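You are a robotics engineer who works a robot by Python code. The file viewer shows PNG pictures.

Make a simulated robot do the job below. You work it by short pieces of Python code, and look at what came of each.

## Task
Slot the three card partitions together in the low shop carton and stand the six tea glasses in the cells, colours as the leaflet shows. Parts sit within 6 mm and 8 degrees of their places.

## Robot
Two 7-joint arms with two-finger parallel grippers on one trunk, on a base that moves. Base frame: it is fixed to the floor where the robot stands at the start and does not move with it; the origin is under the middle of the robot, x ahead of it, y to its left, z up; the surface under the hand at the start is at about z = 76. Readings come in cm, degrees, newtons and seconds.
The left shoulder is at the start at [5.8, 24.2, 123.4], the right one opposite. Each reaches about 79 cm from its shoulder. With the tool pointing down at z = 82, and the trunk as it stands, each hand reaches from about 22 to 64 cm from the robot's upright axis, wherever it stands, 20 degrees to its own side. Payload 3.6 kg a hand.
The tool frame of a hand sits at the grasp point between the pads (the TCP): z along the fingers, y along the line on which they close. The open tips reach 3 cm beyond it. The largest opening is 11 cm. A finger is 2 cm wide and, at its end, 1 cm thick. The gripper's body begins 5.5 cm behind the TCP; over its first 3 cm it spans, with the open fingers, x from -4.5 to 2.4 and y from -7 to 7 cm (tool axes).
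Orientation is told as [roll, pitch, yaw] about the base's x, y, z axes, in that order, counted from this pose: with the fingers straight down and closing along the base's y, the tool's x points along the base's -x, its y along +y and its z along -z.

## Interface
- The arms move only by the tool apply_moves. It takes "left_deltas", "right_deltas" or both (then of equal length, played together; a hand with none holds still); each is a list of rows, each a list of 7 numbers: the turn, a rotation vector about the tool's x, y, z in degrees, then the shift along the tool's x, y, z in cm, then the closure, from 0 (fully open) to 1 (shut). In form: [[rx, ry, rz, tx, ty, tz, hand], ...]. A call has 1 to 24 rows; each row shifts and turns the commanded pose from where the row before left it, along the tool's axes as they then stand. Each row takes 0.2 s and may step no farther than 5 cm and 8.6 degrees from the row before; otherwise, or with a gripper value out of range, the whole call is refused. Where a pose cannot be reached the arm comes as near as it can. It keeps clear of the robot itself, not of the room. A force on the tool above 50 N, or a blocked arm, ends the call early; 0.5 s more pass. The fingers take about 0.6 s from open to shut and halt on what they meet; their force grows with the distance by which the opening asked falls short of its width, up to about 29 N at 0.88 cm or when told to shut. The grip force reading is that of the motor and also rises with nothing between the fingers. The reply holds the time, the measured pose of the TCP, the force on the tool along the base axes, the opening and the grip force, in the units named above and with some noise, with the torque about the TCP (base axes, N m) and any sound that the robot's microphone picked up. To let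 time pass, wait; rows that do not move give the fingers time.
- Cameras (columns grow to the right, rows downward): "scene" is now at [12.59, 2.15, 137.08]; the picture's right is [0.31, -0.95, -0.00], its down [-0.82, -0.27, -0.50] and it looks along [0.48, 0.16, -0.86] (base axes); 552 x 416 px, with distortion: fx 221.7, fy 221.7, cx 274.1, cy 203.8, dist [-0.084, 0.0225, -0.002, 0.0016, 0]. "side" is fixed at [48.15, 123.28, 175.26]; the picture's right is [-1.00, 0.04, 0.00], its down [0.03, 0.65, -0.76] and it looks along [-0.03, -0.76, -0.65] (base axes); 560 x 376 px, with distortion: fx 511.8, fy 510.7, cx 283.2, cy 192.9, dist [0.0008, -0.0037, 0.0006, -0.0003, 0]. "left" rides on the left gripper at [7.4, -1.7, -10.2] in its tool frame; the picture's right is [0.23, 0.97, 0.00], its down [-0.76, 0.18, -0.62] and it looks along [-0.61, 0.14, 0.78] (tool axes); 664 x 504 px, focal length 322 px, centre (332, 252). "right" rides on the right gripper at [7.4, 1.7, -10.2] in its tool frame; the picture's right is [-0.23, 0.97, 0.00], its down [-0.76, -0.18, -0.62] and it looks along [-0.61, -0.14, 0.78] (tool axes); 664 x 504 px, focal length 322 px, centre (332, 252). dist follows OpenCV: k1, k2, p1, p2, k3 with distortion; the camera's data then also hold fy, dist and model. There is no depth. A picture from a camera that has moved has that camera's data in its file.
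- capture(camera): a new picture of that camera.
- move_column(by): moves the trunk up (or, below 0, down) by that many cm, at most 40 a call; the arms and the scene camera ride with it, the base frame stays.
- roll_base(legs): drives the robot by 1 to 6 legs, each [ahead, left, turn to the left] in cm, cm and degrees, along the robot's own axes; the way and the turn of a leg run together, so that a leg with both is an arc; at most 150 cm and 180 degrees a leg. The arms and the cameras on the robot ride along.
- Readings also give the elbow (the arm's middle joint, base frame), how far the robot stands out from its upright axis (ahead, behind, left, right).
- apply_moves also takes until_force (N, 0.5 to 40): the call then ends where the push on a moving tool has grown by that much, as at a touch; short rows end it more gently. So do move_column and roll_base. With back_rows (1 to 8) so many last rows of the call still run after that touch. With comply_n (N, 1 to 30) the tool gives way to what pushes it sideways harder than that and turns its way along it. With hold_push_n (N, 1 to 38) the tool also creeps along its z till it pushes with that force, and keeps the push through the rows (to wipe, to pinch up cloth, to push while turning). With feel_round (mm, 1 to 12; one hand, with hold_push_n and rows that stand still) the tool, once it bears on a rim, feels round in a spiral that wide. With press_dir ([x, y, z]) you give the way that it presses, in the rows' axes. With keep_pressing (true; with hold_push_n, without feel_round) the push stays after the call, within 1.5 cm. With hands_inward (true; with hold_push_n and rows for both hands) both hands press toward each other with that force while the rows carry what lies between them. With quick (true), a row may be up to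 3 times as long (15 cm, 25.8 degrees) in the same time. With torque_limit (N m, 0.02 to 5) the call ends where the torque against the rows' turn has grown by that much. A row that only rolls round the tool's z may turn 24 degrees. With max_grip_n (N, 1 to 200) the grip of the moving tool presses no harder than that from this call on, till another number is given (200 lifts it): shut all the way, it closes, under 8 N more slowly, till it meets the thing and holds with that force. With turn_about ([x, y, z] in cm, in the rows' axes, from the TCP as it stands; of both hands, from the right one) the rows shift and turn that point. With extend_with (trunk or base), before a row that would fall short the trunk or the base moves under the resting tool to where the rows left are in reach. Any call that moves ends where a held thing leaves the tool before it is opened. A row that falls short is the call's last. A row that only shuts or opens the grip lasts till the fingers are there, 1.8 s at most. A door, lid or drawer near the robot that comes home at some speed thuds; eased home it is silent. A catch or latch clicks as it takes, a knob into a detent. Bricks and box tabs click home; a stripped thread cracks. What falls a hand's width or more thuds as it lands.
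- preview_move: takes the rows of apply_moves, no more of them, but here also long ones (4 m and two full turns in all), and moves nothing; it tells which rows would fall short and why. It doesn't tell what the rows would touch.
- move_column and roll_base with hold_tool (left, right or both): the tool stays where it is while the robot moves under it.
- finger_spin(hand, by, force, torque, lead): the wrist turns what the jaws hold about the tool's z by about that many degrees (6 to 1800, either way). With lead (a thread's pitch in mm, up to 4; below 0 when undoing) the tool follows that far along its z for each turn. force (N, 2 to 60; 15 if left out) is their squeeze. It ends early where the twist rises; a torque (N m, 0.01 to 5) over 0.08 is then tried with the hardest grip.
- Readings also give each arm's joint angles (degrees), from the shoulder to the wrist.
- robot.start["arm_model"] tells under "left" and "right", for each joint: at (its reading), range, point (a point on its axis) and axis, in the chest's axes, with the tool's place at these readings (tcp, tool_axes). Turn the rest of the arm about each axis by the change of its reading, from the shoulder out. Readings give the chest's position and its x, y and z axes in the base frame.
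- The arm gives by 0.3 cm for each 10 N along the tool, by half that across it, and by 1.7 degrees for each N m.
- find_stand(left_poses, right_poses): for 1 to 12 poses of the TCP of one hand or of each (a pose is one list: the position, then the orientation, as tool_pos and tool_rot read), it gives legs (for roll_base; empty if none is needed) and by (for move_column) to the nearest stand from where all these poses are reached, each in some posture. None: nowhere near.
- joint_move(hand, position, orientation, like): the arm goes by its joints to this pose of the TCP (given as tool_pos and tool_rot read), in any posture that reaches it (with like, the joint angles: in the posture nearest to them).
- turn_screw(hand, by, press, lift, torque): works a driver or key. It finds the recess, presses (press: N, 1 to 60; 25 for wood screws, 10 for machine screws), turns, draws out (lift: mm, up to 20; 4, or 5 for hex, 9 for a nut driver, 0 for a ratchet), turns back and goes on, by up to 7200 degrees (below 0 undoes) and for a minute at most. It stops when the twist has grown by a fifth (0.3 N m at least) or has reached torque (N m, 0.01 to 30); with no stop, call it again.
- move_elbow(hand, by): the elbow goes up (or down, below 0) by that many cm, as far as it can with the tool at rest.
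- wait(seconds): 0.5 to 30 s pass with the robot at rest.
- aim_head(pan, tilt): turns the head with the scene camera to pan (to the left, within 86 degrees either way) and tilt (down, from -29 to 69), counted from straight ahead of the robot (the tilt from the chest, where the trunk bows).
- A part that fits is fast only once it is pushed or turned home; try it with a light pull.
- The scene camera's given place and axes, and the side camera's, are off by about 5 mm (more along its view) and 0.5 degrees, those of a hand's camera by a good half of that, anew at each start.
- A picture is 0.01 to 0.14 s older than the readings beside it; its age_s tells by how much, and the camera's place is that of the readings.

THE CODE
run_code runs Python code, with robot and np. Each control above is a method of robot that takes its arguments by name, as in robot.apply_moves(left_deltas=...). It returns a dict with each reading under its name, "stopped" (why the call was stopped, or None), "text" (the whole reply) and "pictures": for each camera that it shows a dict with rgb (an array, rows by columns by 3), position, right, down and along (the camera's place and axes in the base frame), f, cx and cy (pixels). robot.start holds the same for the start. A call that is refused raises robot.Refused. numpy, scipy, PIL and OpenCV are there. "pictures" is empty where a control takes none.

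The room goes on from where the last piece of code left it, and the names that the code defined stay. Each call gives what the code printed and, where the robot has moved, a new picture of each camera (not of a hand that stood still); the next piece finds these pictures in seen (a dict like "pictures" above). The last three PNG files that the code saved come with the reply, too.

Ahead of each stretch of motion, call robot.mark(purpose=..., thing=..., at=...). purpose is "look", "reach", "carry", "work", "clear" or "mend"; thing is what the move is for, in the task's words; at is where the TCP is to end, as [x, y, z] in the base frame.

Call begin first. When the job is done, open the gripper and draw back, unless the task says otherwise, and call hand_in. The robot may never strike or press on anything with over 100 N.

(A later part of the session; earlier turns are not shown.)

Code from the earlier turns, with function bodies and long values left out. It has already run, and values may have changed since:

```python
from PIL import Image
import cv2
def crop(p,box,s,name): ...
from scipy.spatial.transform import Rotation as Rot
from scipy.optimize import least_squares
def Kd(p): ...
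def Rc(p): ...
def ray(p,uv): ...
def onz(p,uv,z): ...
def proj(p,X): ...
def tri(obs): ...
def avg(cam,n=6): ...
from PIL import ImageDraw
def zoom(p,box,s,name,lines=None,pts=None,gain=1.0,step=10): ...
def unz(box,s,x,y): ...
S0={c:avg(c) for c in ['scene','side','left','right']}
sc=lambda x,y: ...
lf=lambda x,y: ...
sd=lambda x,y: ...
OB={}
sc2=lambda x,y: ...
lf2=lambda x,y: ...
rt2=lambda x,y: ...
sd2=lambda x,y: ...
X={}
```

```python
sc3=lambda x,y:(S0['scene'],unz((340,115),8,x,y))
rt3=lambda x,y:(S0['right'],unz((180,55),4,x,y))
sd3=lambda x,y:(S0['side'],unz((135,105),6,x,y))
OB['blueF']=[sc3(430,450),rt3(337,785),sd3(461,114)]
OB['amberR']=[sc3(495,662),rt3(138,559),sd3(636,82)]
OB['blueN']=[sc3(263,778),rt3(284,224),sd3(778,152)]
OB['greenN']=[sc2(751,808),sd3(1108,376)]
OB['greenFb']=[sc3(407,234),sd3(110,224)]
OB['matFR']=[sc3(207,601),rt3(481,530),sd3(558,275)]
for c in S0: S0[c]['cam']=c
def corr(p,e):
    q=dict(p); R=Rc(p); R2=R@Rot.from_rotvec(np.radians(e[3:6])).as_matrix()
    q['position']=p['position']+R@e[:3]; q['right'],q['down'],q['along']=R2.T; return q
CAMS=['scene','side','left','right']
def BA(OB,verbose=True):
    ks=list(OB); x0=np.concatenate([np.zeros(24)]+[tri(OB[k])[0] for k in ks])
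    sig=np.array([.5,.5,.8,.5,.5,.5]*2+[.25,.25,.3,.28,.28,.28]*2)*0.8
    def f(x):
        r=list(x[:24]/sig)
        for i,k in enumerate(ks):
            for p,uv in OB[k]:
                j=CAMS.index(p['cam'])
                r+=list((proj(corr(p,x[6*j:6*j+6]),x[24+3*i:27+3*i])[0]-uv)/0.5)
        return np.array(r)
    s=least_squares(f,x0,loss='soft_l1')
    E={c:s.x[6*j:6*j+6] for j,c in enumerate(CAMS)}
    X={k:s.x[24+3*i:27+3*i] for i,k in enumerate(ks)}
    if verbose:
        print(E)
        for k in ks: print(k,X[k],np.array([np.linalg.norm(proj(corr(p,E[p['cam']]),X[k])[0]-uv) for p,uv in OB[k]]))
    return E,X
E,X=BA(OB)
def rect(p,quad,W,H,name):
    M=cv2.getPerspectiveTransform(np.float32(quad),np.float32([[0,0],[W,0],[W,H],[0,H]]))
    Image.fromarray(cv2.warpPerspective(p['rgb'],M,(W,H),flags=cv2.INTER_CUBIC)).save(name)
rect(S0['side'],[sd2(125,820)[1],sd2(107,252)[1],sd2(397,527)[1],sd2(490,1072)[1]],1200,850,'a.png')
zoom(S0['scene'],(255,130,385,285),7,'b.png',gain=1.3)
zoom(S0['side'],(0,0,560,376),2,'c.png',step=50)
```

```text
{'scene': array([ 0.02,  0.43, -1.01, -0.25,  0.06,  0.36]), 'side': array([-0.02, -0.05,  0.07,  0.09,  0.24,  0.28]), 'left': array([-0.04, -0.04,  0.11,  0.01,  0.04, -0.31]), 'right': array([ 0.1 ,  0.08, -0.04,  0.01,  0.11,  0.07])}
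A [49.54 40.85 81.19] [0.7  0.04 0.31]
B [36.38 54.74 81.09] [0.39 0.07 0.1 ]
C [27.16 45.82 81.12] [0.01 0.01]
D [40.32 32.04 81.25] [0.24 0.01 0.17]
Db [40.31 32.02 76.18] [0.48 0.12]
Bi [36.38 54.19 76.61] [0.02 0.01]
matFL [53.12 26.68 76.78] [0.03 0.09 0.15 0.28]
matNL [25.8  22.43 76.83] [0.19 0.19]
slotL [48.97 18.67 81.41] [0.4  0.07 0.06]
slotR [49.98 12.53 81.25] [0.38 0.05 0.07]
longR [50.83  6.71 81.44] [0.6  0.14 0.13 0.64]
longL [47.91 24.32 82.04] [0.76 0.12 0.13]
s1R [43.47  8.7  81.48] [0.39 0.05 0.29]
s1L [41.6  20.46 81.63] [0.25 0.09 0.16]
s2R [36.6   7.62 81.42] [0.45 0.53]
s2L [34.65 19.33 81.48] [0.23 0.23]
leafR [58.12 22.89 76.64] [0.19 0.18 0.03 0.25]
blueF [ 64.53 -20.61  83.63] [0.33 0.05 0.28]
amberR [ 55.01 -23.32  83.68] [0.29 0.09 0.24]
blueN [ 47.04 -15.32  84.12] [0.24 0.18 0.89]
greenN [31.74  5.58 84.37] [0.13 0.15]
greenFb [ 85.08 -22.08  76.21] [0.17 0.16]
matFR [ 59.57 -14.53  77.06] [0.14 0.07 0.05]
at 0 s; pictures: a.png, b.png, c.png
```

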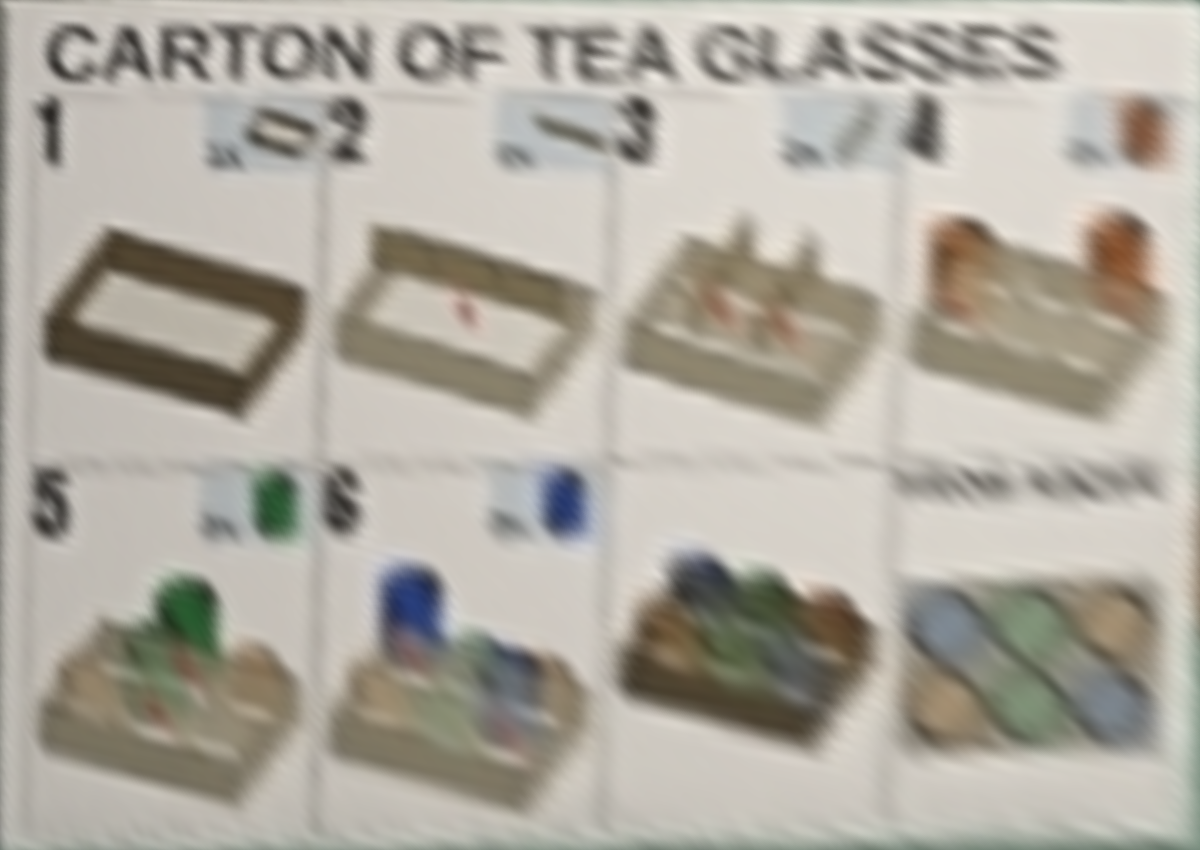

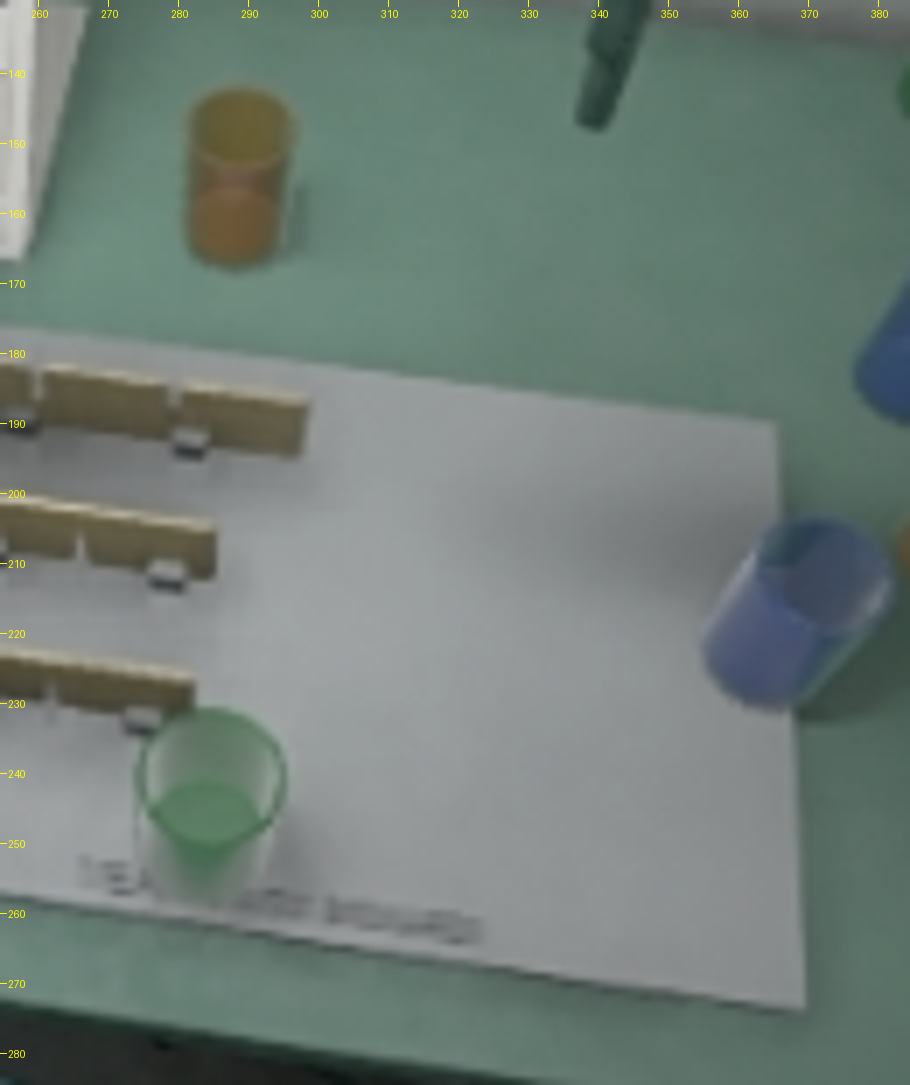

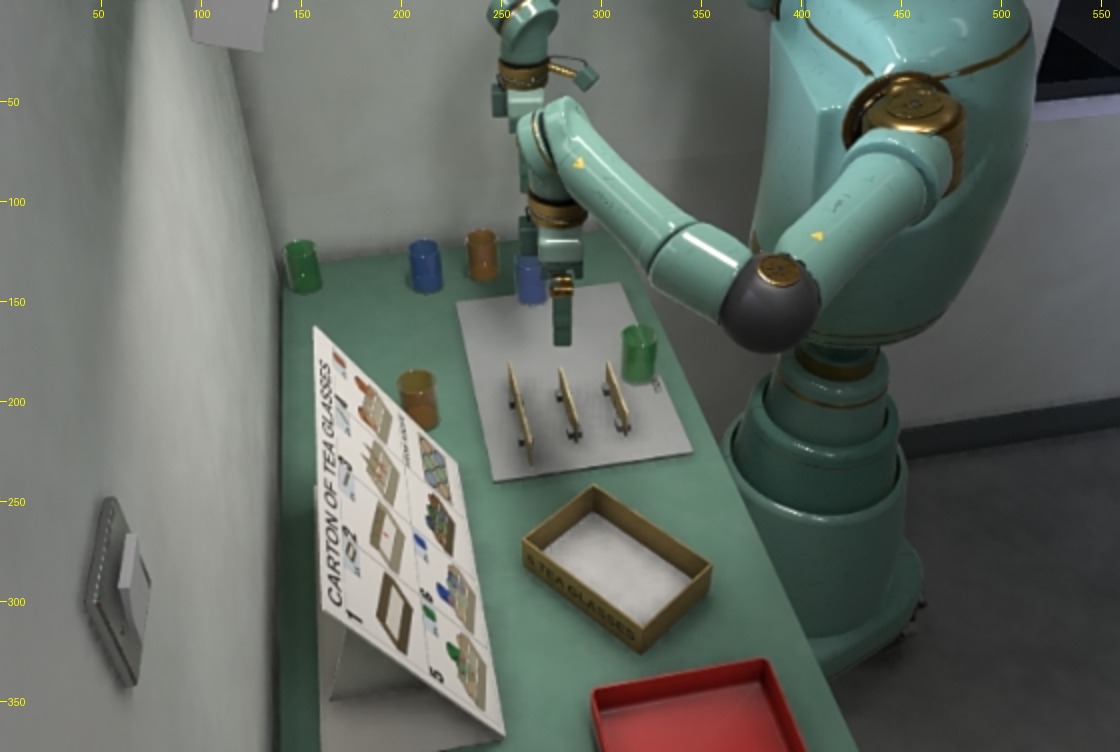

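```python
C0={c:corr(S0[c],E[c]) for c in CAMS}
OB['amberL']=[(S0['scene'],unz((255,130),7,241,126)),sd3(441,514)]
print('amberL',tri([(C0[p['cam']],uv) for p,uv in OB['amberL']]))
for n,uv in dict(FRfront=(435,297),FRback=(407,139),FLback=(122,113),FLfront=(38,228),mid=(255,272)).items(): print(n,onz(C0['scene'],uv,76.3))
for uv in [(445,226),(555,211)]: print('skirt',onz(C0['side'],uv,0))
for uv in [(141,131),(303,116),(428,374),(137,370)]: print('table',onz(C0['side'],uv,76.3))
print('leaf top R',tri([(C0['scene'],unz((120,50),7,1000,150)),(C0['side'],sd2(107,252)[1])]))
print('leaf top L',tri([(C0['scene'],unz((120,50),7,103,104)),(C0['side'],sd2(125,820)[1])]))
print('leaf bot L',tri([(C0['scene'],unz((120,50),7,217,735)),(C0['side'],sd2(490,1072)[1])]))
zoom(S0['scene'],(0,0,552,416),2,'a.png',step=50,gain=1.6)
for pose in ([85,-22,84.5,0,0,0],[85,-22,84.5,0,-20,0],[85,-22,84.5,0,-35,0],[85,-22,84.5,0,-50,0],[64.5,-20.6,84.5,0,0,0],[38,43,85,0,0,0],[38,43,85,0,0,90]):
    r=robot.find_stand(right_poses=[pose]); print(pose,r['text'] if isinstance(r,dict) else r)
for pose in ([63,14,84.5,0,0,0],[47,-15,85,0,0,-45],[55,-23,85,0,0,-45]):
    r=robot.find_stand(left_poses=[pose]); print(pose,r['text'] if isinstance(r,dict) else r)
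```

```text
amberL (array([63.59, 13.45, 83.64]), [np.float64(0.006016555788521414), np.float64(0.006016555788541029)])
FRfront [ 31.08 -36.98  76.3 ]
FRback [ 90.08 -28.55  76.3 ]
FLback [69.46 92.34 76.3 ]
FLfront [13.32 83.25 76.3 ]
mid [23.39 11.25 76.3 ]
skirt [-40.15 -53.23   0.  ]
skirt [-99.04 -61.14   0.  ]
table [ 90.07 -28.75  76.3 ]
table [ 33.   -35.56  76.3 ]
table [14.91 67.52 76.3 ]
table [76.24 63.42 76.3 ]
leaf top R (array([ 73.17,  25.25, 102.43]), [np.float64(0.10673888720643339), np.float64(0.10673888720641629)])
leaf top L (array([ 66.74,  66.66, 102.23]), [np.float64(0.10442142121316218), np.float64(0.10442142121313398)])
leaf bot L (array([51.82, 64.22, 76.44]), [np.float64(0.08137347633547894), np.float64(0.08137347633548488)])
[85, -22, 84.5, 0, 0, 0] legs: [[7.5, 0.0, 0.0], [0.0, 0.0, 60.0]]
by: -10.0
[85, -22, 84.5, 0, -20, 0] legs: [[7.5, 0.0, 0.0], [0.0, 0.0, 60.0]]
by: -10.0
[85, -22, 84.5, 0, -35, 0] legs: [[7.5, 0.0, 0.0], [0.0, 0.0, 30.0]]
by: -10.0
[85, -22, 84.5, 0, -50, 0] legs: [[0.0, 0.0, 30.0]]
by: -20.0
[64.5, -20.6, 84.5, 0, 0, 0] legs: []
by: -30.0
[38, 43, 85, 0, 0, 0] legs: [[7.5, 30.0, 0.0]]
by: 0.0
[38, 43, 85, 0, 0, 90] legs: [[7.5, 30.0, 0.0]]
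by: 0.0
[63, 14, 84.5, 0, 0, 0] legs: []
by: -30.0
[47, -15, 85, 0, 0, -45] legs: [[0.0, -7.5, 0.0], [0.0, 0.0, -15.0]]
by: -10.0
[55, -23, 85, 0, 0, -45] legs: [[0.0, -7.5, 0.0], [0.0, 0.0, -30.0]]
by: -10.0
at 0 s; pictures: scene, side, a.png
```

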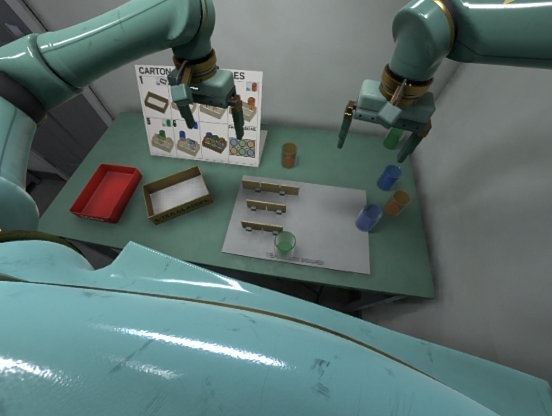

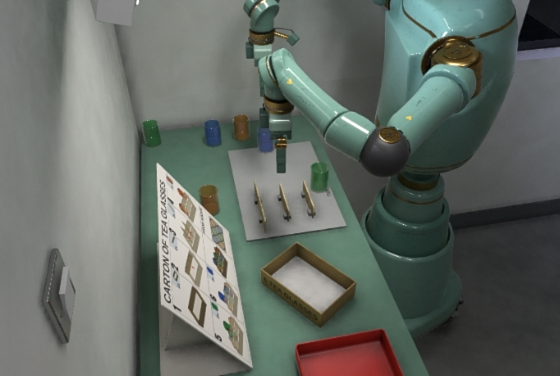

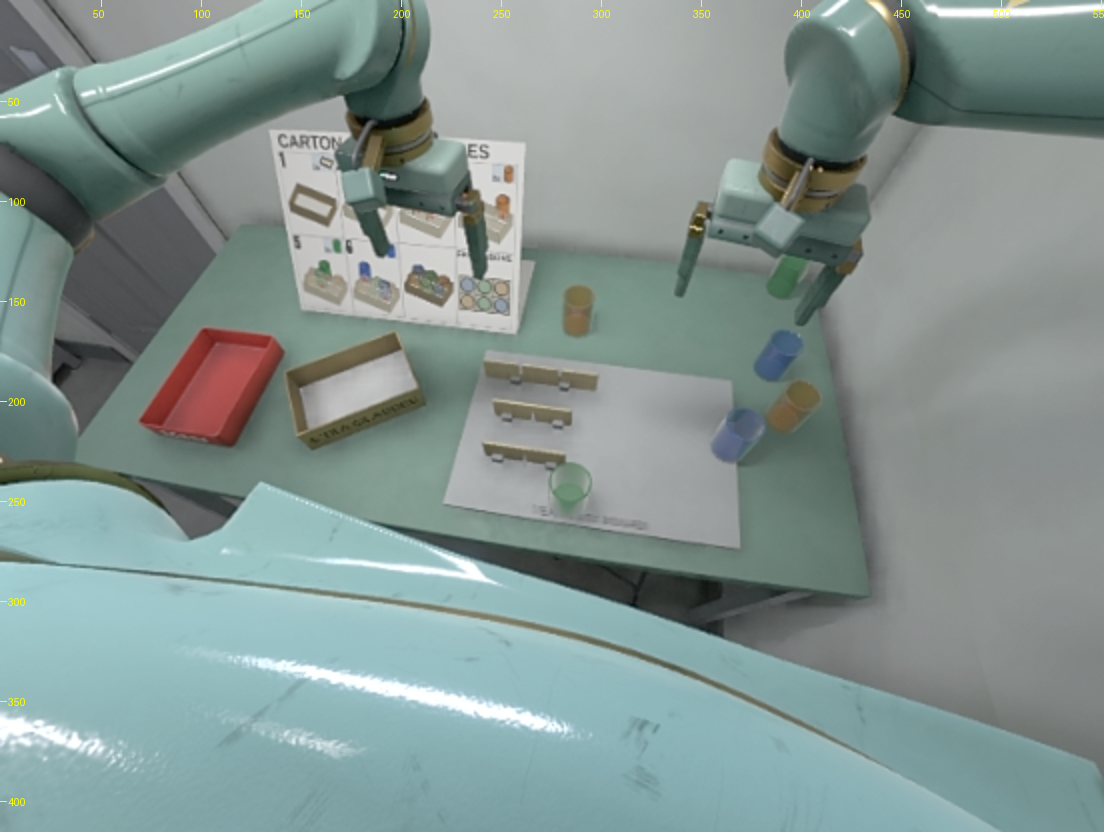

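```python
def circ(c,r,n=40):
    t=np.linspace(0,2*np.pi,n); return np.stack([c[0]+r*np.cos(t),c[1]+r*np.sin(t),np.full(n,c[2])],1)
zoom(S0['side'],(330,0,560,350),3,'a.png',step=20,lines=[circ((0.24,0.1,z),r) for z,r in [(76,10),(60,15),(100,17),(10,27)]],pts=[(0.24,0.1,z) for z in range(0,140,10)]+[(5.8,24.2,123.4),(26.15,47.64,120.43)],gain=1.3)
AM=robot.start['arm_model']
def FK(h,q):
    m=AM[h]; R=np.eye(3); t=np.zeros(3); pts=[]
    for i in range(7):
        p=np.array(m['point'][i]); a=np.array(m['axis'][i]); a=a/np.linalg.norm(a)
        pts.append(R@p+t)
        Ri=Rot.from_rotvec(a*np.radians(q[i]-m['at'][i])).as_matrix()
        t=R@(p-Ri@p)+t; R=R@Ri
    return R@np.array(m['tcp'])+t, R@np.array(m['tool_axes']).T, np.array(pts)
R0=np.diag([-1.,1,-1])
def RT(rpy): return Rot.from_euler('xyz',rpy,degrees=True).as_matrix()@R0
def rpyof(R): return Rot.from_matrix(R@R0).as_euler('xyz',degrees=True)
st=robot.start
Rch=np.array(st['chest axes']).T; pch=np.array(st['chest position'])
for h in ['left','right']:
    p,R,pts=FK(h,st[h+'_joint angles']); print(Rch@p+pch,rpyof(Rch@R),(Rch@pts.T).T+pch)
for uv in [(131,25),(97,20),(137,3)]:
    o,r=ray(C0['side'],uv); n=np.array([0.989,0.146,0]); 
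    print([o+r*(d-n@o)/(n@r) for d in (80,85,91)])
zoom(S0['scene'],(250,250,480,350),5,'b.png',step=20,gain=2.2)
zoom(S0['side'],(60,0,300,160),5,'c.png',step=20,gain=1.2)
```

```text
[ 44.34  26.14 106.93] [-0.    0.    0.05] [[  5.91  17.43 123.34]
 [  5.91  24.23 123.34]
 [ 11.27  31.83 122.28]
 [ 26.16  47.96 120.32]
 [ 33.63  42.06 122.03]
 [ 44.33  26.14 125.93]
 [ 44.34  26.13 120.43]]
[ 47.54  -6.9  107.8 ] [ 0.01  0.04 -0.02] [[  5.91 -17.31 123.34]
 [  5.91 -24.11 123.34]
 [ 14.29 -27.45 125.85]
 [ 35.02 -32.62 131.22]
 [ 40.86 -24.98 130.32]
 [ 47.55  -6.91 126.8 ]
 [ 47.55  -6.91 121.29]]
[array([ 83.53, -17.86, 118.55]), array([ 95.82, -66.92,  98.82]), array([ 110.58, -125.79,   75.16])]
[array([ 75.57,  36.02, 141.2 ]), array([ 85.1 ,   5.69, 129.36]), array([ 96.54, -30.69, 115.16])]
[array([ 88.44, -51.18, 112.67]), array([ 102.45, -111.82,   90.91]), array([ 119.26, -184.6 ,   64.79])]
at 0 s; pictures: a.png, b.png, c.png
```

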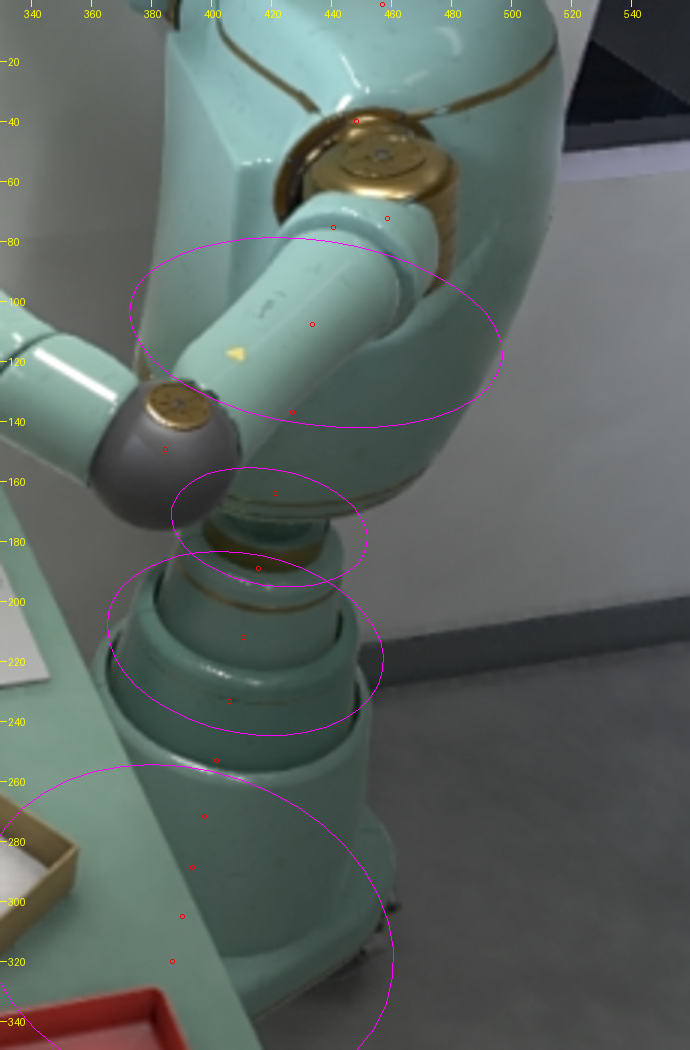

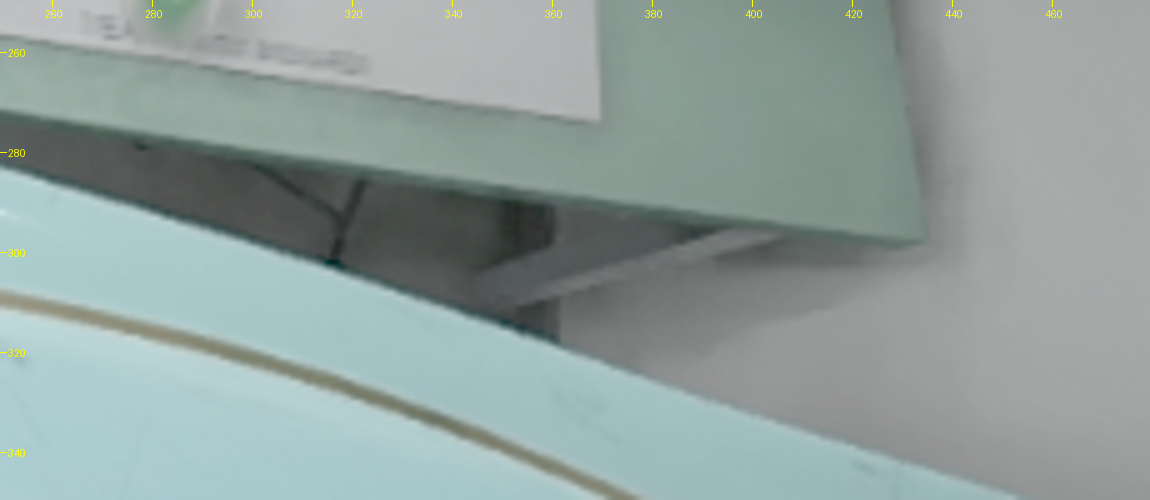

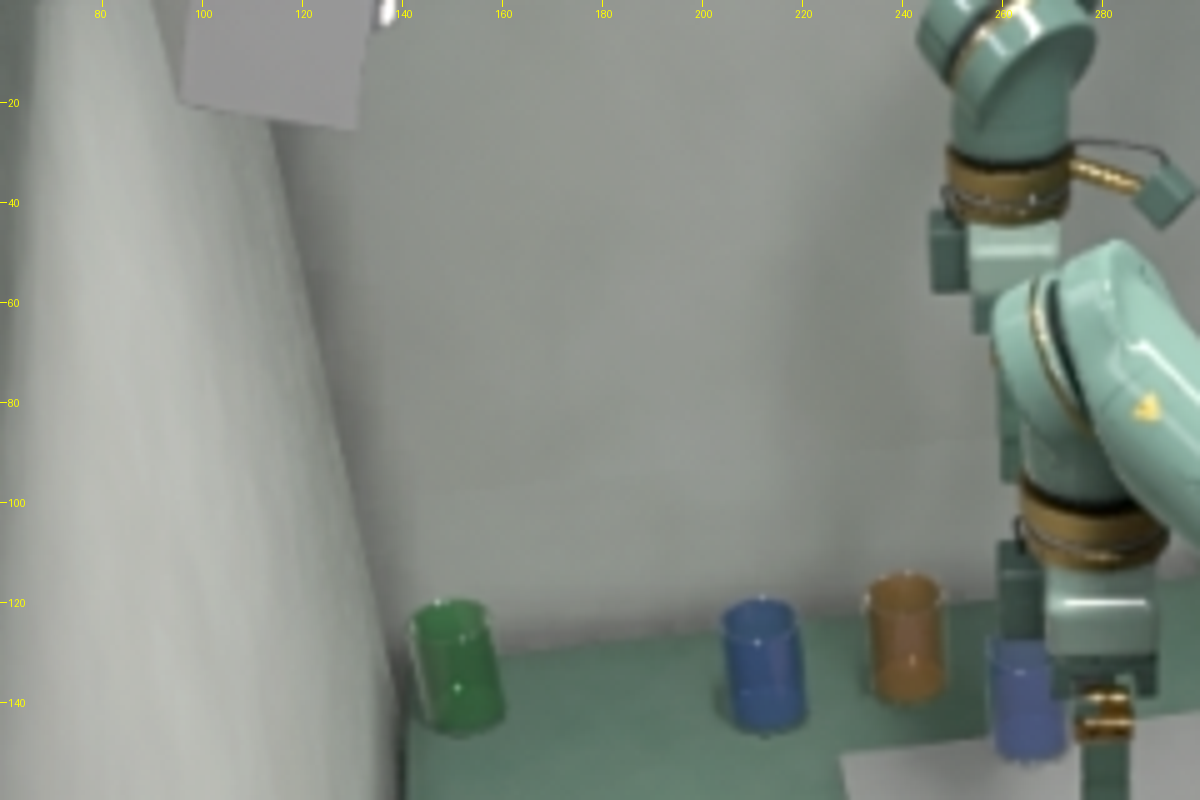

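```python
from scipy.interpolate import PchipInterpolator
def state(n=3):
    rs=[robot.capture(camera='side') for i in range(n)]
    return rs
r=robot.capture(camera='left'); print(r.keys()); print(r['text'])
ST=dict(robot.start)
def upd(r):
    for k,v in r.items():
        if k not in('pictures',): ST[k]=v
    return r
def pose(h): return np.array(ST[h+'_tool_pos'],float),RT(ST[h+'_tool_rot'])
GR={'left':0.,'right':0.}
def clo(w): return float(np.clip(1-w/11.,0,1))
def plan(h,wps,v=3.5,w=7.5,blend=3.0,start=None,n=None,g0=None):
    # wps: list of (pos, rpy or R or None, closure or None); flowing path with rounded corners and eased ends
    p,R=start if start is not None else pose(h); g=GR[h] if g0 is None else g0
    Ps=[p];Rs=[R];Gs=[g]
    for q,o,c in wps:
        Ps.append(np.array(q,float)); Rs.append(Rs[-1] if o is None else (RT(o) if np.ndim(o)==1 else np.array(o))); Gs.append(Gs[-1] if c is None else c)
    T=[0]
    for i in range(1,len(Ps)):
        a=np.degrees(Rot.from_matrix(Rs[i-1].T@Rs[i]).magnitude())
        T.append(T[-1]+max(np.linalg.norm(Ps[i]-Ps[i-1])/v,a/w,0.05))
    T=np.array(T); from scipy.spatial.transform import Slerp
    sl=Slerp(T,Rot.from_matrix(Rs)); Ps=np.array(Ps)
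    N=n or int(np.ceil(T[-1]+1.2))
    wt=np.ones(N)
    if N>=3: wt[0]=0.45; wt[-1]=0.35
    ts=np.cumsum(wt)/wt.sum()*T[-1]; ts[-1]=T[-1]
    out=[]
    for t in ts:
        b=min(blend/v,t,T[-1]-t); tt=np.clip(np.linspace(t-b,t+b,15),0,T[-1])
        out.append((np.array([np.interp(tt,T,Ps[:,k]).mean() for k in range(3)]),sl(tt).mean().as_matrix(),float(np.interp(t,T,Gs))))
    rows=[]
    for q,Q,c in out:
        rows.append(list(np.degrees(Rot.from_matrix(R.T@Q).as_rotvec()))+list(R.T@(q-p))+[c]); p,R=q,Q
    return [[float(x) for x in r] for r in rows]
def show(h):
    print(h,'stop:',ST.get('stopped'),'pos',ST[h+'_tool_pos'],'rot',ST[h+'_tool_rot'],'F',ST[h+'_force'],'M',ST[h+'_moment'],'w',ST[h+'_width'],'gf',ST[h+'_gripper_force'],'\n  q',ST[h+'_joint angles'],'elbow',ST[h+'_elbow'],'chest',ST['chest position'],'t',ST['time'])
def run(h,rows,**kw):
    r=upd(robot.apply_moves(**{h+'_deltas':rows},**kw)); GR[h]=rows[-1][6]; show(h); return r
def prev(h,rows):
    r=robot.preview_move(**{h+'_deltas':rows}); print(len(rows),'rows:',r['text']); return r
rows=plan('left',[([49.45,15.6,95],[0,0,-80.6],clo(3.5)),([49.45,15.6,90],None,None)])
print(np.array(rows)); prev('left',rows)
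```

```text
dict_keys(['stopped', 'text', 'taken', 'pictures'])
taken
[[ 0.    0.    3.22 -0.2  -0.42  0.47  0.03]
 [ 0.    0.    7.15 -0.5  -0.9   1.05  0.09]
 [ 0.    0.    7.15 -0.61 -0.83  1.05  0.15]
 [ 0.    0.    7.15 -0.71 -0.75  1.05  0.21]
 [ 0.    0.    7.15 -0.8  -0.66  1.05  0.27]
 [ 0.    0.    7.15 -0.87 -0.55  1.05  0.33]
 [ 0.    0.    7.15 -0.93 -0.44  1.05  0.39]
 [ 0.    0.    7.15 -0.98 -0.32  1.05  0.45]
 [ 0.    0.    7.15 -1.01 -0.2   1.05  0.51]
 [ 0.    0.    7.15 -1.03 -0.07  1.05  0.57]
 [ 0.    0.    7.13 -1.03  0.06  1.06  0.63]
 [ 0.    0.    4.88 -0.69  0.13  1.77  0.68]
 [ 0.    0.    1.23 -0.17  0.05  2.94  0.68]
 [ 0.    0.    0.    0.    0.    1.17  0.68]]
14 rows: every row is in reach
at 0 s; pictures: scene, side
```

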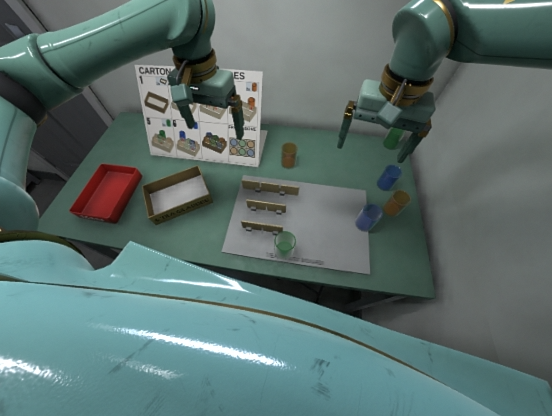

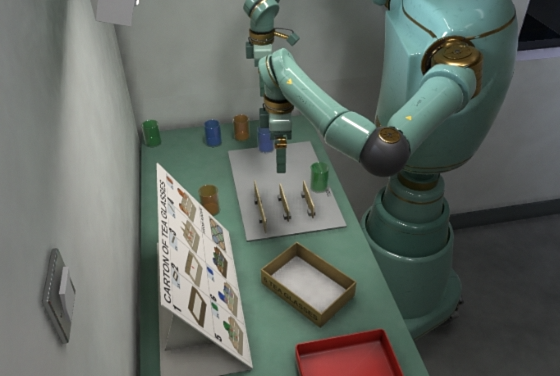

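```python
robot.mark(purpose='reach',thing='long card partition',at=[49.45,15.6,82])
run('left',rows)
def snap(cam,n=4):
    p=avg(cam,n); p['cam']=cam
    if cam in('left','right'):
        p['tool']=pose(cam)
    return p
L1=snap('left')
print(L1['position'],Rc(L1))
zoom(L1,(0,0,664,504),2,'a.png',step=50,gain=1.3)
```

```text
left stop: None pos [49.25, 15.62, 90.16] rot [0.0, 0.0, -80.7] F [0.4, 0.0, 0.4] M [-0.01, -0.02, -0.01] w 3.55 gf 0.1 
  q [55.3, 26.3, -56.2, 90.3, 97.5, -125.3, 12.8] elbow [28.76, 36.01, 105.61] chest [4.0, 0.07, 123.49] t 3.6
[ 46.36  22.63 100.43] [[ 0.92  0.3   0.24]
 [ 0.38 -0.72 -0.58]
 [-0.    0.62 -0.78]]
at 4 s; pictures: scene, left, side, a.png
```

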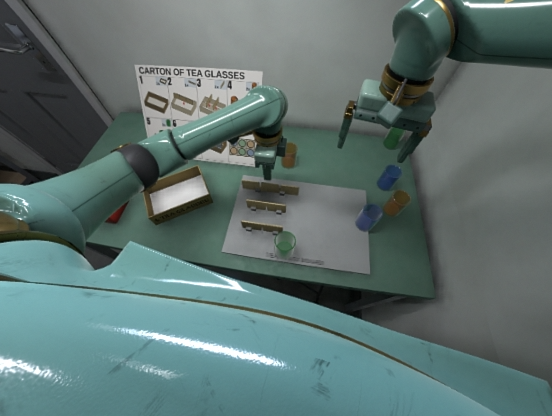

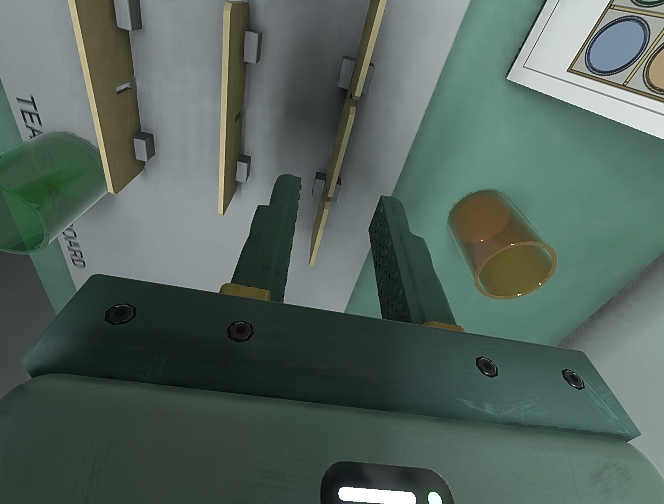

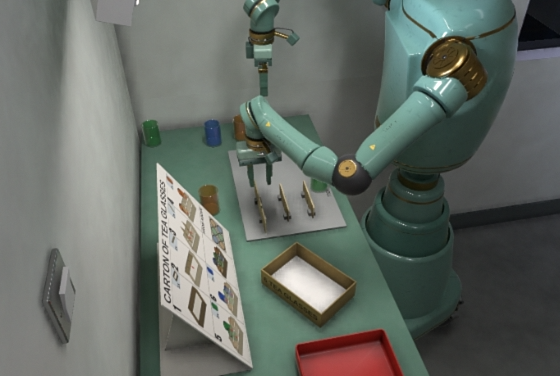

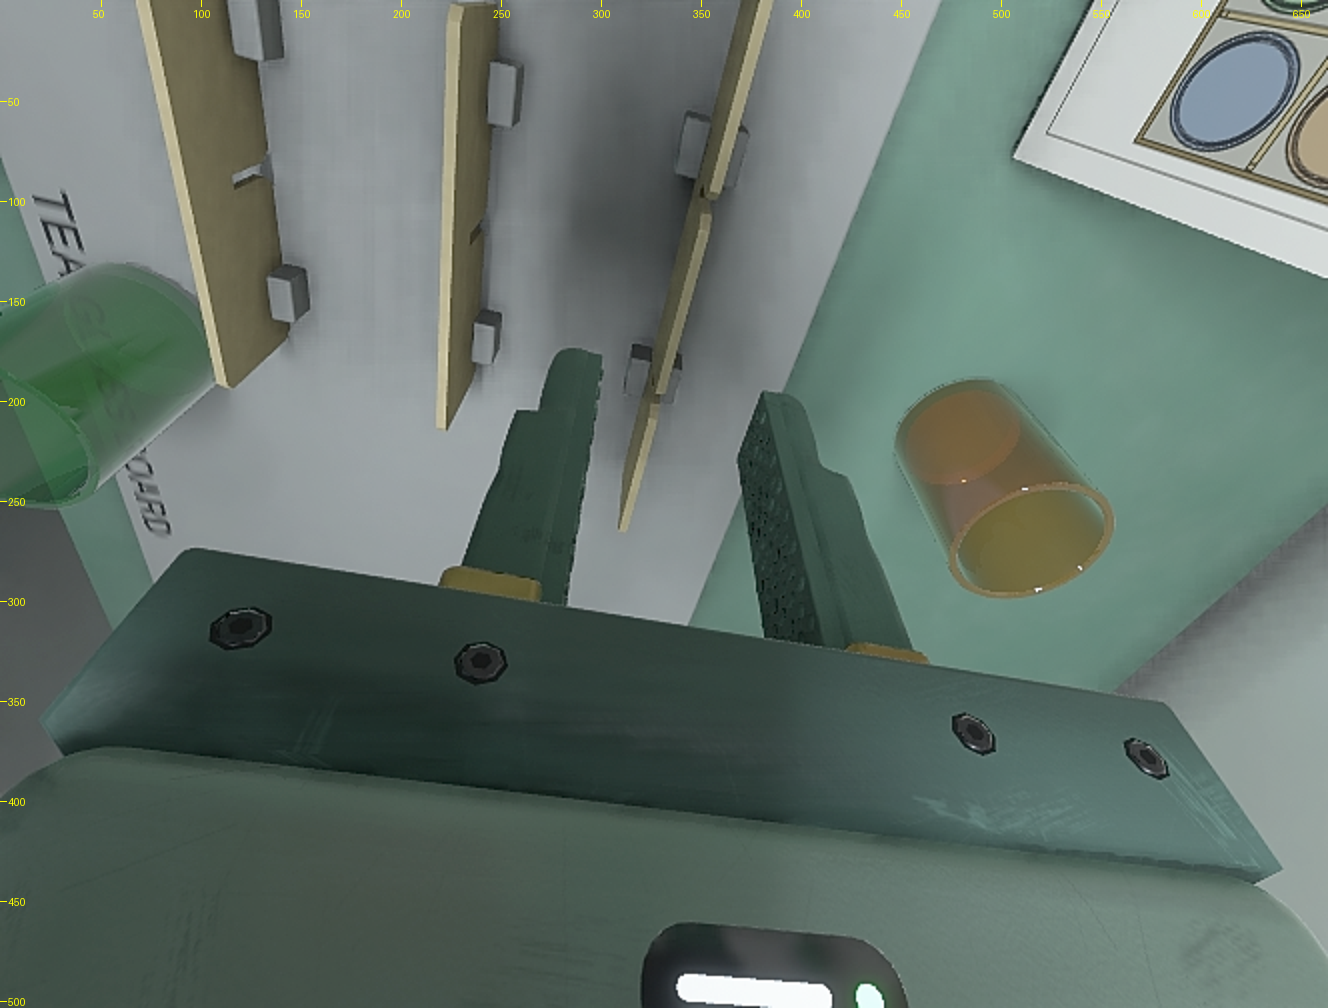

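```python
zoom(L1,(290,0,410,280),5,'a.png',gain=1.3)
zoom(L1,(60,0,280,225),6,'b.png',gain=1.3)
zoom(L1,(430,0,664,310),4,'c.png',gain=1.3)
```

```text
at 4 s; pictures: a.png, b.png, c.png
```

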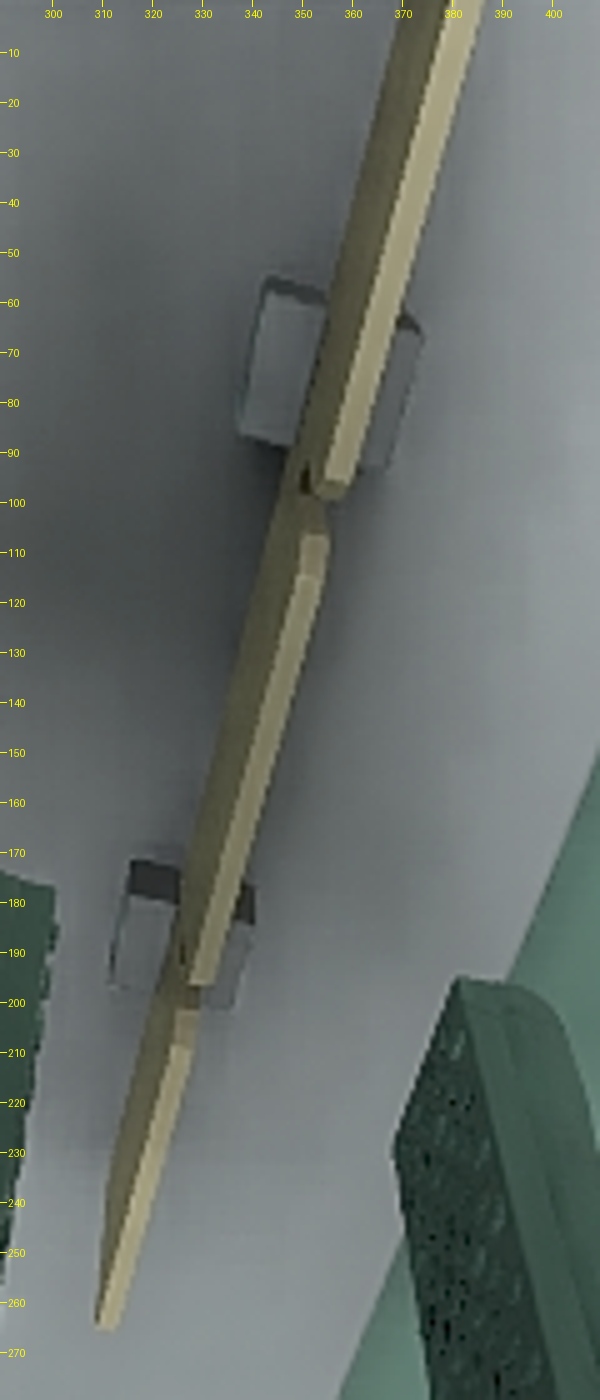

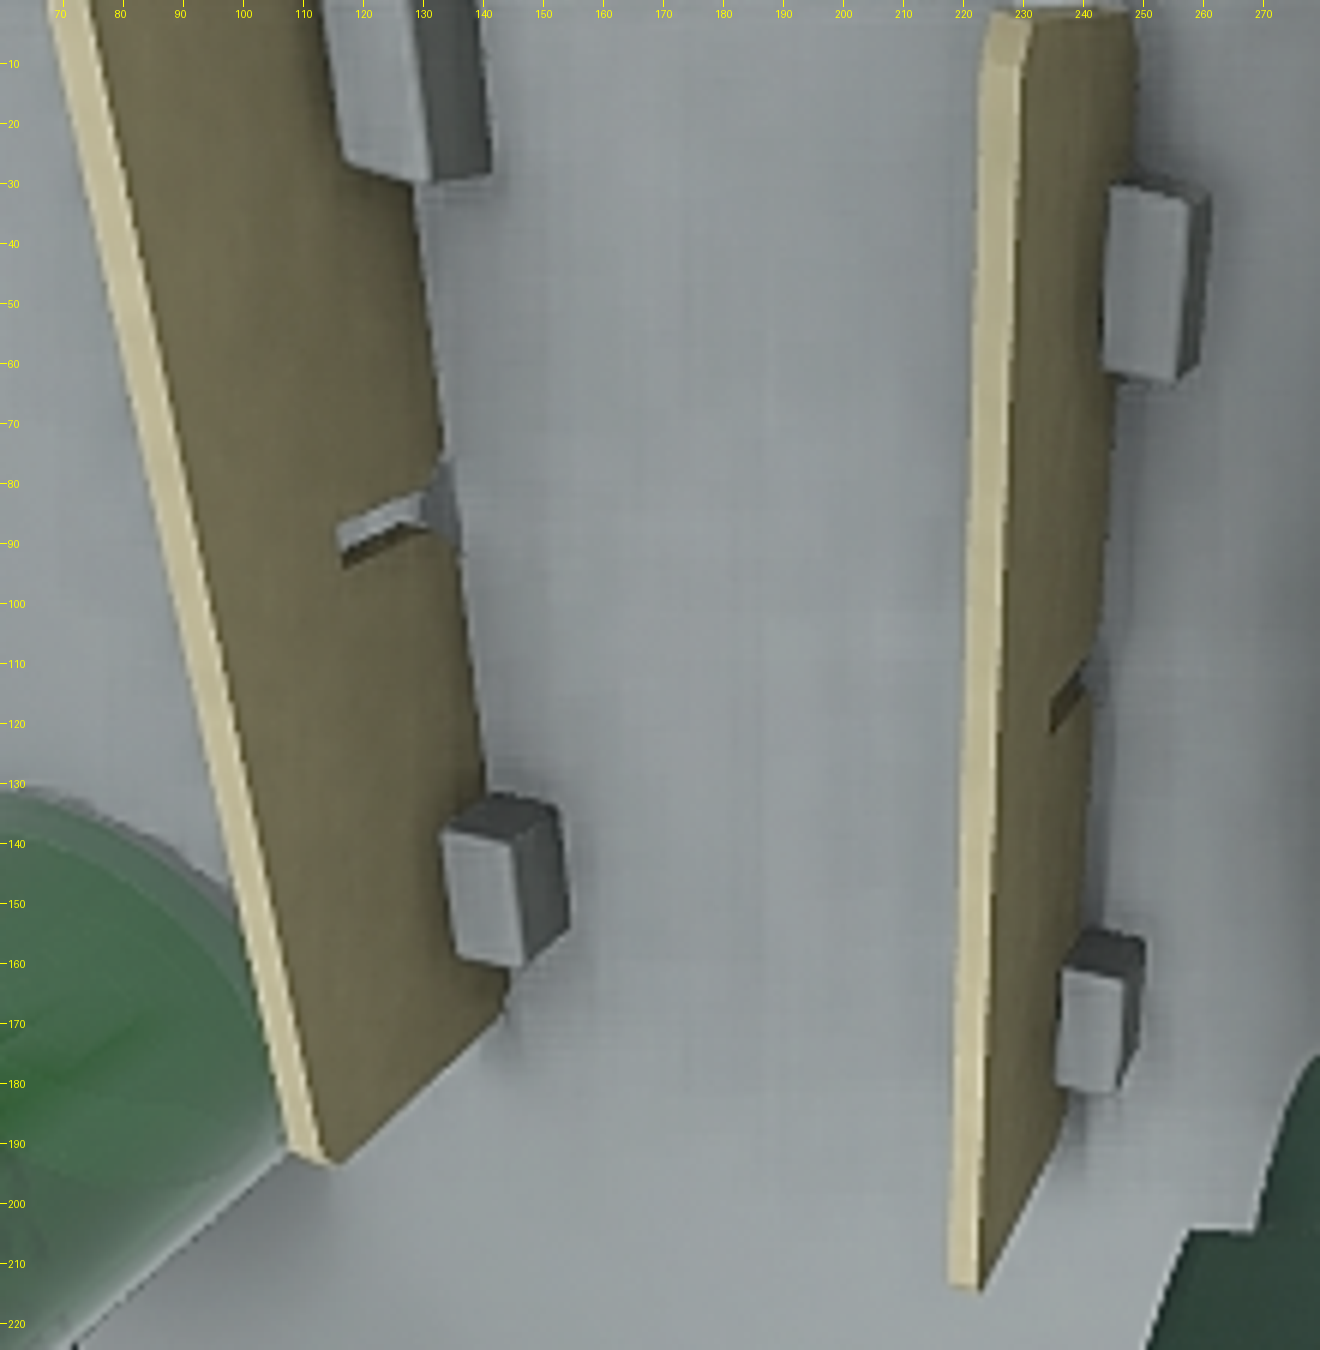

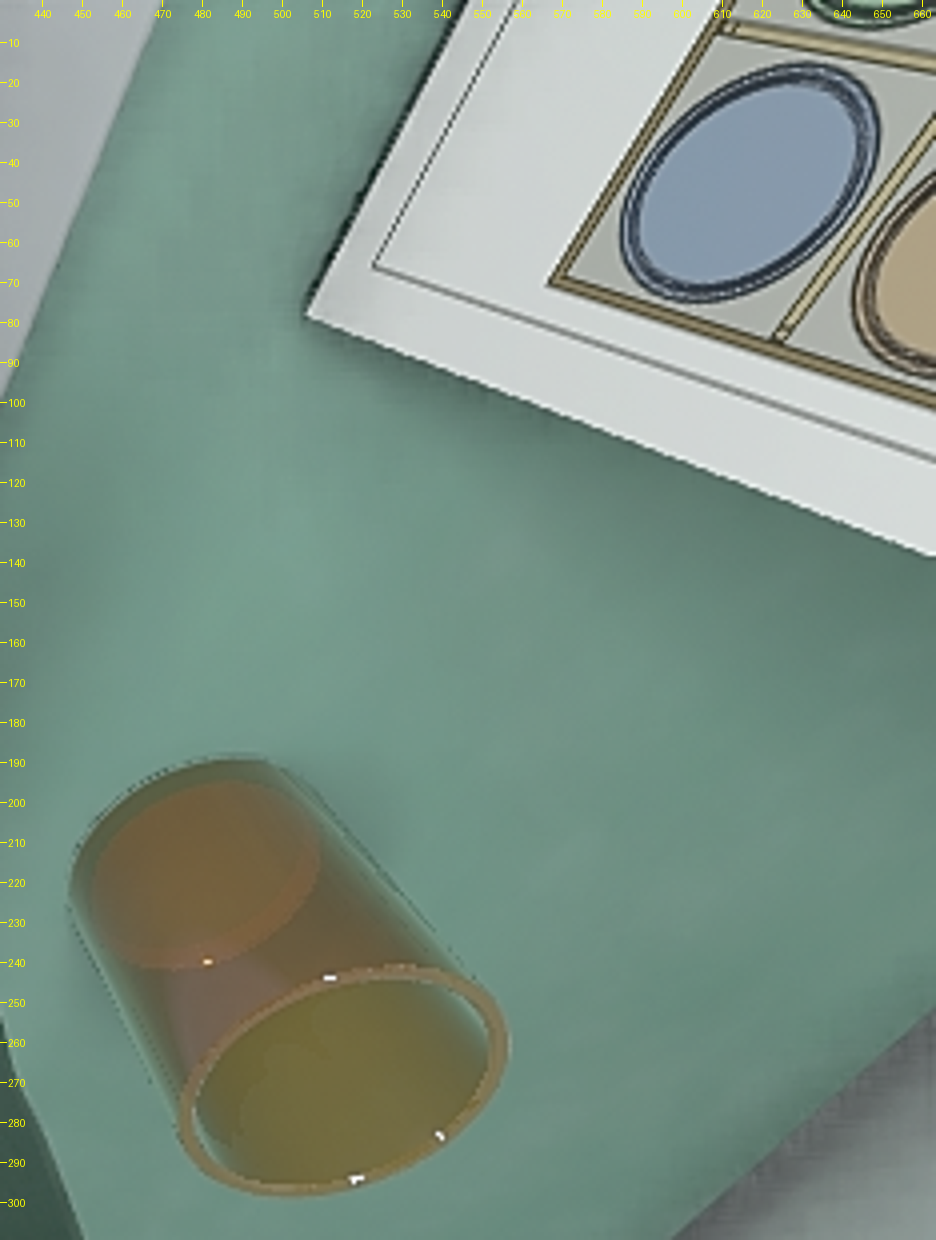

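```python
la=lambda x,y:(L1,unz((290,0),5,x,y)); lb=lambda x,y:(L1,unz((60,0),6,x,y)); lc=lambda x,y:(L1,unz((430,0),4,x,y))
l3=lambda x,y:(S0['left'],unz((270,170),3,x,y))
for k in ['slotL','slotR','longL']: OB.pop(k,None)
OB['LB+']=[la(263,292),lf2(781,519),rt2(783,82)]
OB['LB-']=[la(238,432),lf2(711,514),rt2(697,121)]
OB['RB+']=[la(129,893),lf2(421,490),rt2(359,258)]
OB['RB-']=[la(109,987),lf2(353,484),rt2(286,291)]
OB['sLB+']=[lb(1188,202),lf2(771,264)]
OB['sLB-']=[lb(1176,382),lf2(696,257)]
OB['sRB+']=[lb(1124,979),lf2(377,227)]
OB['sRB-']=[lb(1117,1093),lf2(301,220)]
OB['t1']=[la(339,481),lf2(706,607),rt2(826,178)]
OB['t2']=[la(311,575),lf2(665,602),rt2(766,202)]
OB['t3']=[la(202,985),lf2(408,581),rt2(470,321)]
OB['t4']=[la(183,1044),rt2(417,343)]
OB['longR']=[la(106,1328),lf2(107,556),rt2(146,452)]
OB['s1R']=[lb(963,1286),lf2(168,173)]
OB['s1L']=[lb(1001,66),lf2(814,231)]
OB['s2R']=[lb(302,1154),sc2(725,662),sd3(1014,455)]
OB['leafR']=[sc2(483,72),rt2(754,562),l3(55,44),sd2(397,527),lc(305,317)]
OB['leafR2']=[rt2(810,567),l3(74,58),lc(373,266)]
OB['leafR3']=[rt2(890,641),l3(79,111),lc(547,286)]
OB['amberL']=OB['amberL'][:2]+[lc(345,1084)]
E,X=BA(OB)
```

```text
{'scene': array([ 0.09,  0.3 , -0.91, -0.2 ,  0.05,  0.33]), 'side': array([-0.12, -0.06,  0.2 ,  0.09,  0.21,  0.29]), 'left': array([-0.17, -0.05,  0.1 , -0.25,  0.07, -0.21]), 'right': array([ 0.13,  0.19,  0.03, -0.05,  0.13,  0.11])}
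A [49.72 40.82 81.25] [0.73 0.08 0.2 ]
B [36.57 54.71 81.15] [0.4  0.09 0.15]
C [27.35 45.79 81.17] [0. 0.]
D [40.48 31.99 81.28] [0.29 0.03 0.19]
Db [40.49 31.98 76.27] [0.52 0.12]
Bi [36.58 54.21 76.61] [0. 0.]
matFL [53.29 26.65 76.88] [0.02 0.07 0.09 0.2 ]
matNL [25.99 22.41 76.87] [0.16 0.16]
longR [50.96  6.74 81.51] [0.12 0.17 0.34]
s1R [43.61  8.71 81.52] [0.04 0.05]
s1L [41.83 20.06 81.55] [0.24 3.56]
s2R [36.72  7.72 81.64] [0.05 0.45 0.63]
s2L [34.83 19.33 81.53] [0.26 0.26]
leafR [58.31 22.89 76.73] [0.23 0.11 0.34 0.39 0.14]
blueF [ 64.68 -20.58  83.7 ] [0.23 0.02 0.24]
amberR [ 55.17 -23.28  83.75] [0.18 0.06 0.21]
blueN [ 47.21 -15.29  84.18] [0.32 0.21 0.91]
greenN [31.94  5.58 84.41] [0.09 0.11]
greenFb [ 85.22 -22.01  76.32] [0.23 0.21]
matFR [ 59.73 -14.5   77.13] [0.1  0.06 0.06]
amberL [63.75 13.58 83.62] [0.39 0.5  0.15]
LB+ [47.85 20.02 78.27] [0.28 0.54 0.18]
LB- [48.15 18.51 78.23] [0.08 0.3  0.15]
RB+ [49.13 12.15 78.17] [0.04 0.13 0.07]
RB- [49.37 10.64 78.29] [0.33 0.68 0.05]
sLB+ [42.94 19.3  78.51] [0.04 0.08]
sLB- [43.19 17.79 78.39] [0.11 0.22]
sRB+ [44.16 11.42 78.33] [0.28 0.46]
sRB- [44.41  9.87 78.24] [0.21 0.31]
t1 [49.04 19.1  81.6 ] [0.21 0.19 0.36]
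t2 [49.18 18.12 81.56] [0.25 0.96 0.08]
t3 [50.   12.9  81.59] [0.33 0.28 0.18]
t4 [50.14 11.95 81.54] [0.12 0.17]
leafR2 [58.5  23.85 77.3 ] [0.03 0.35 0.12]
leafR3 [59.71 24.48 79.64] [0.17 0.41 0.09]
at 4 s; pictures: none, as the robot has not moved
```

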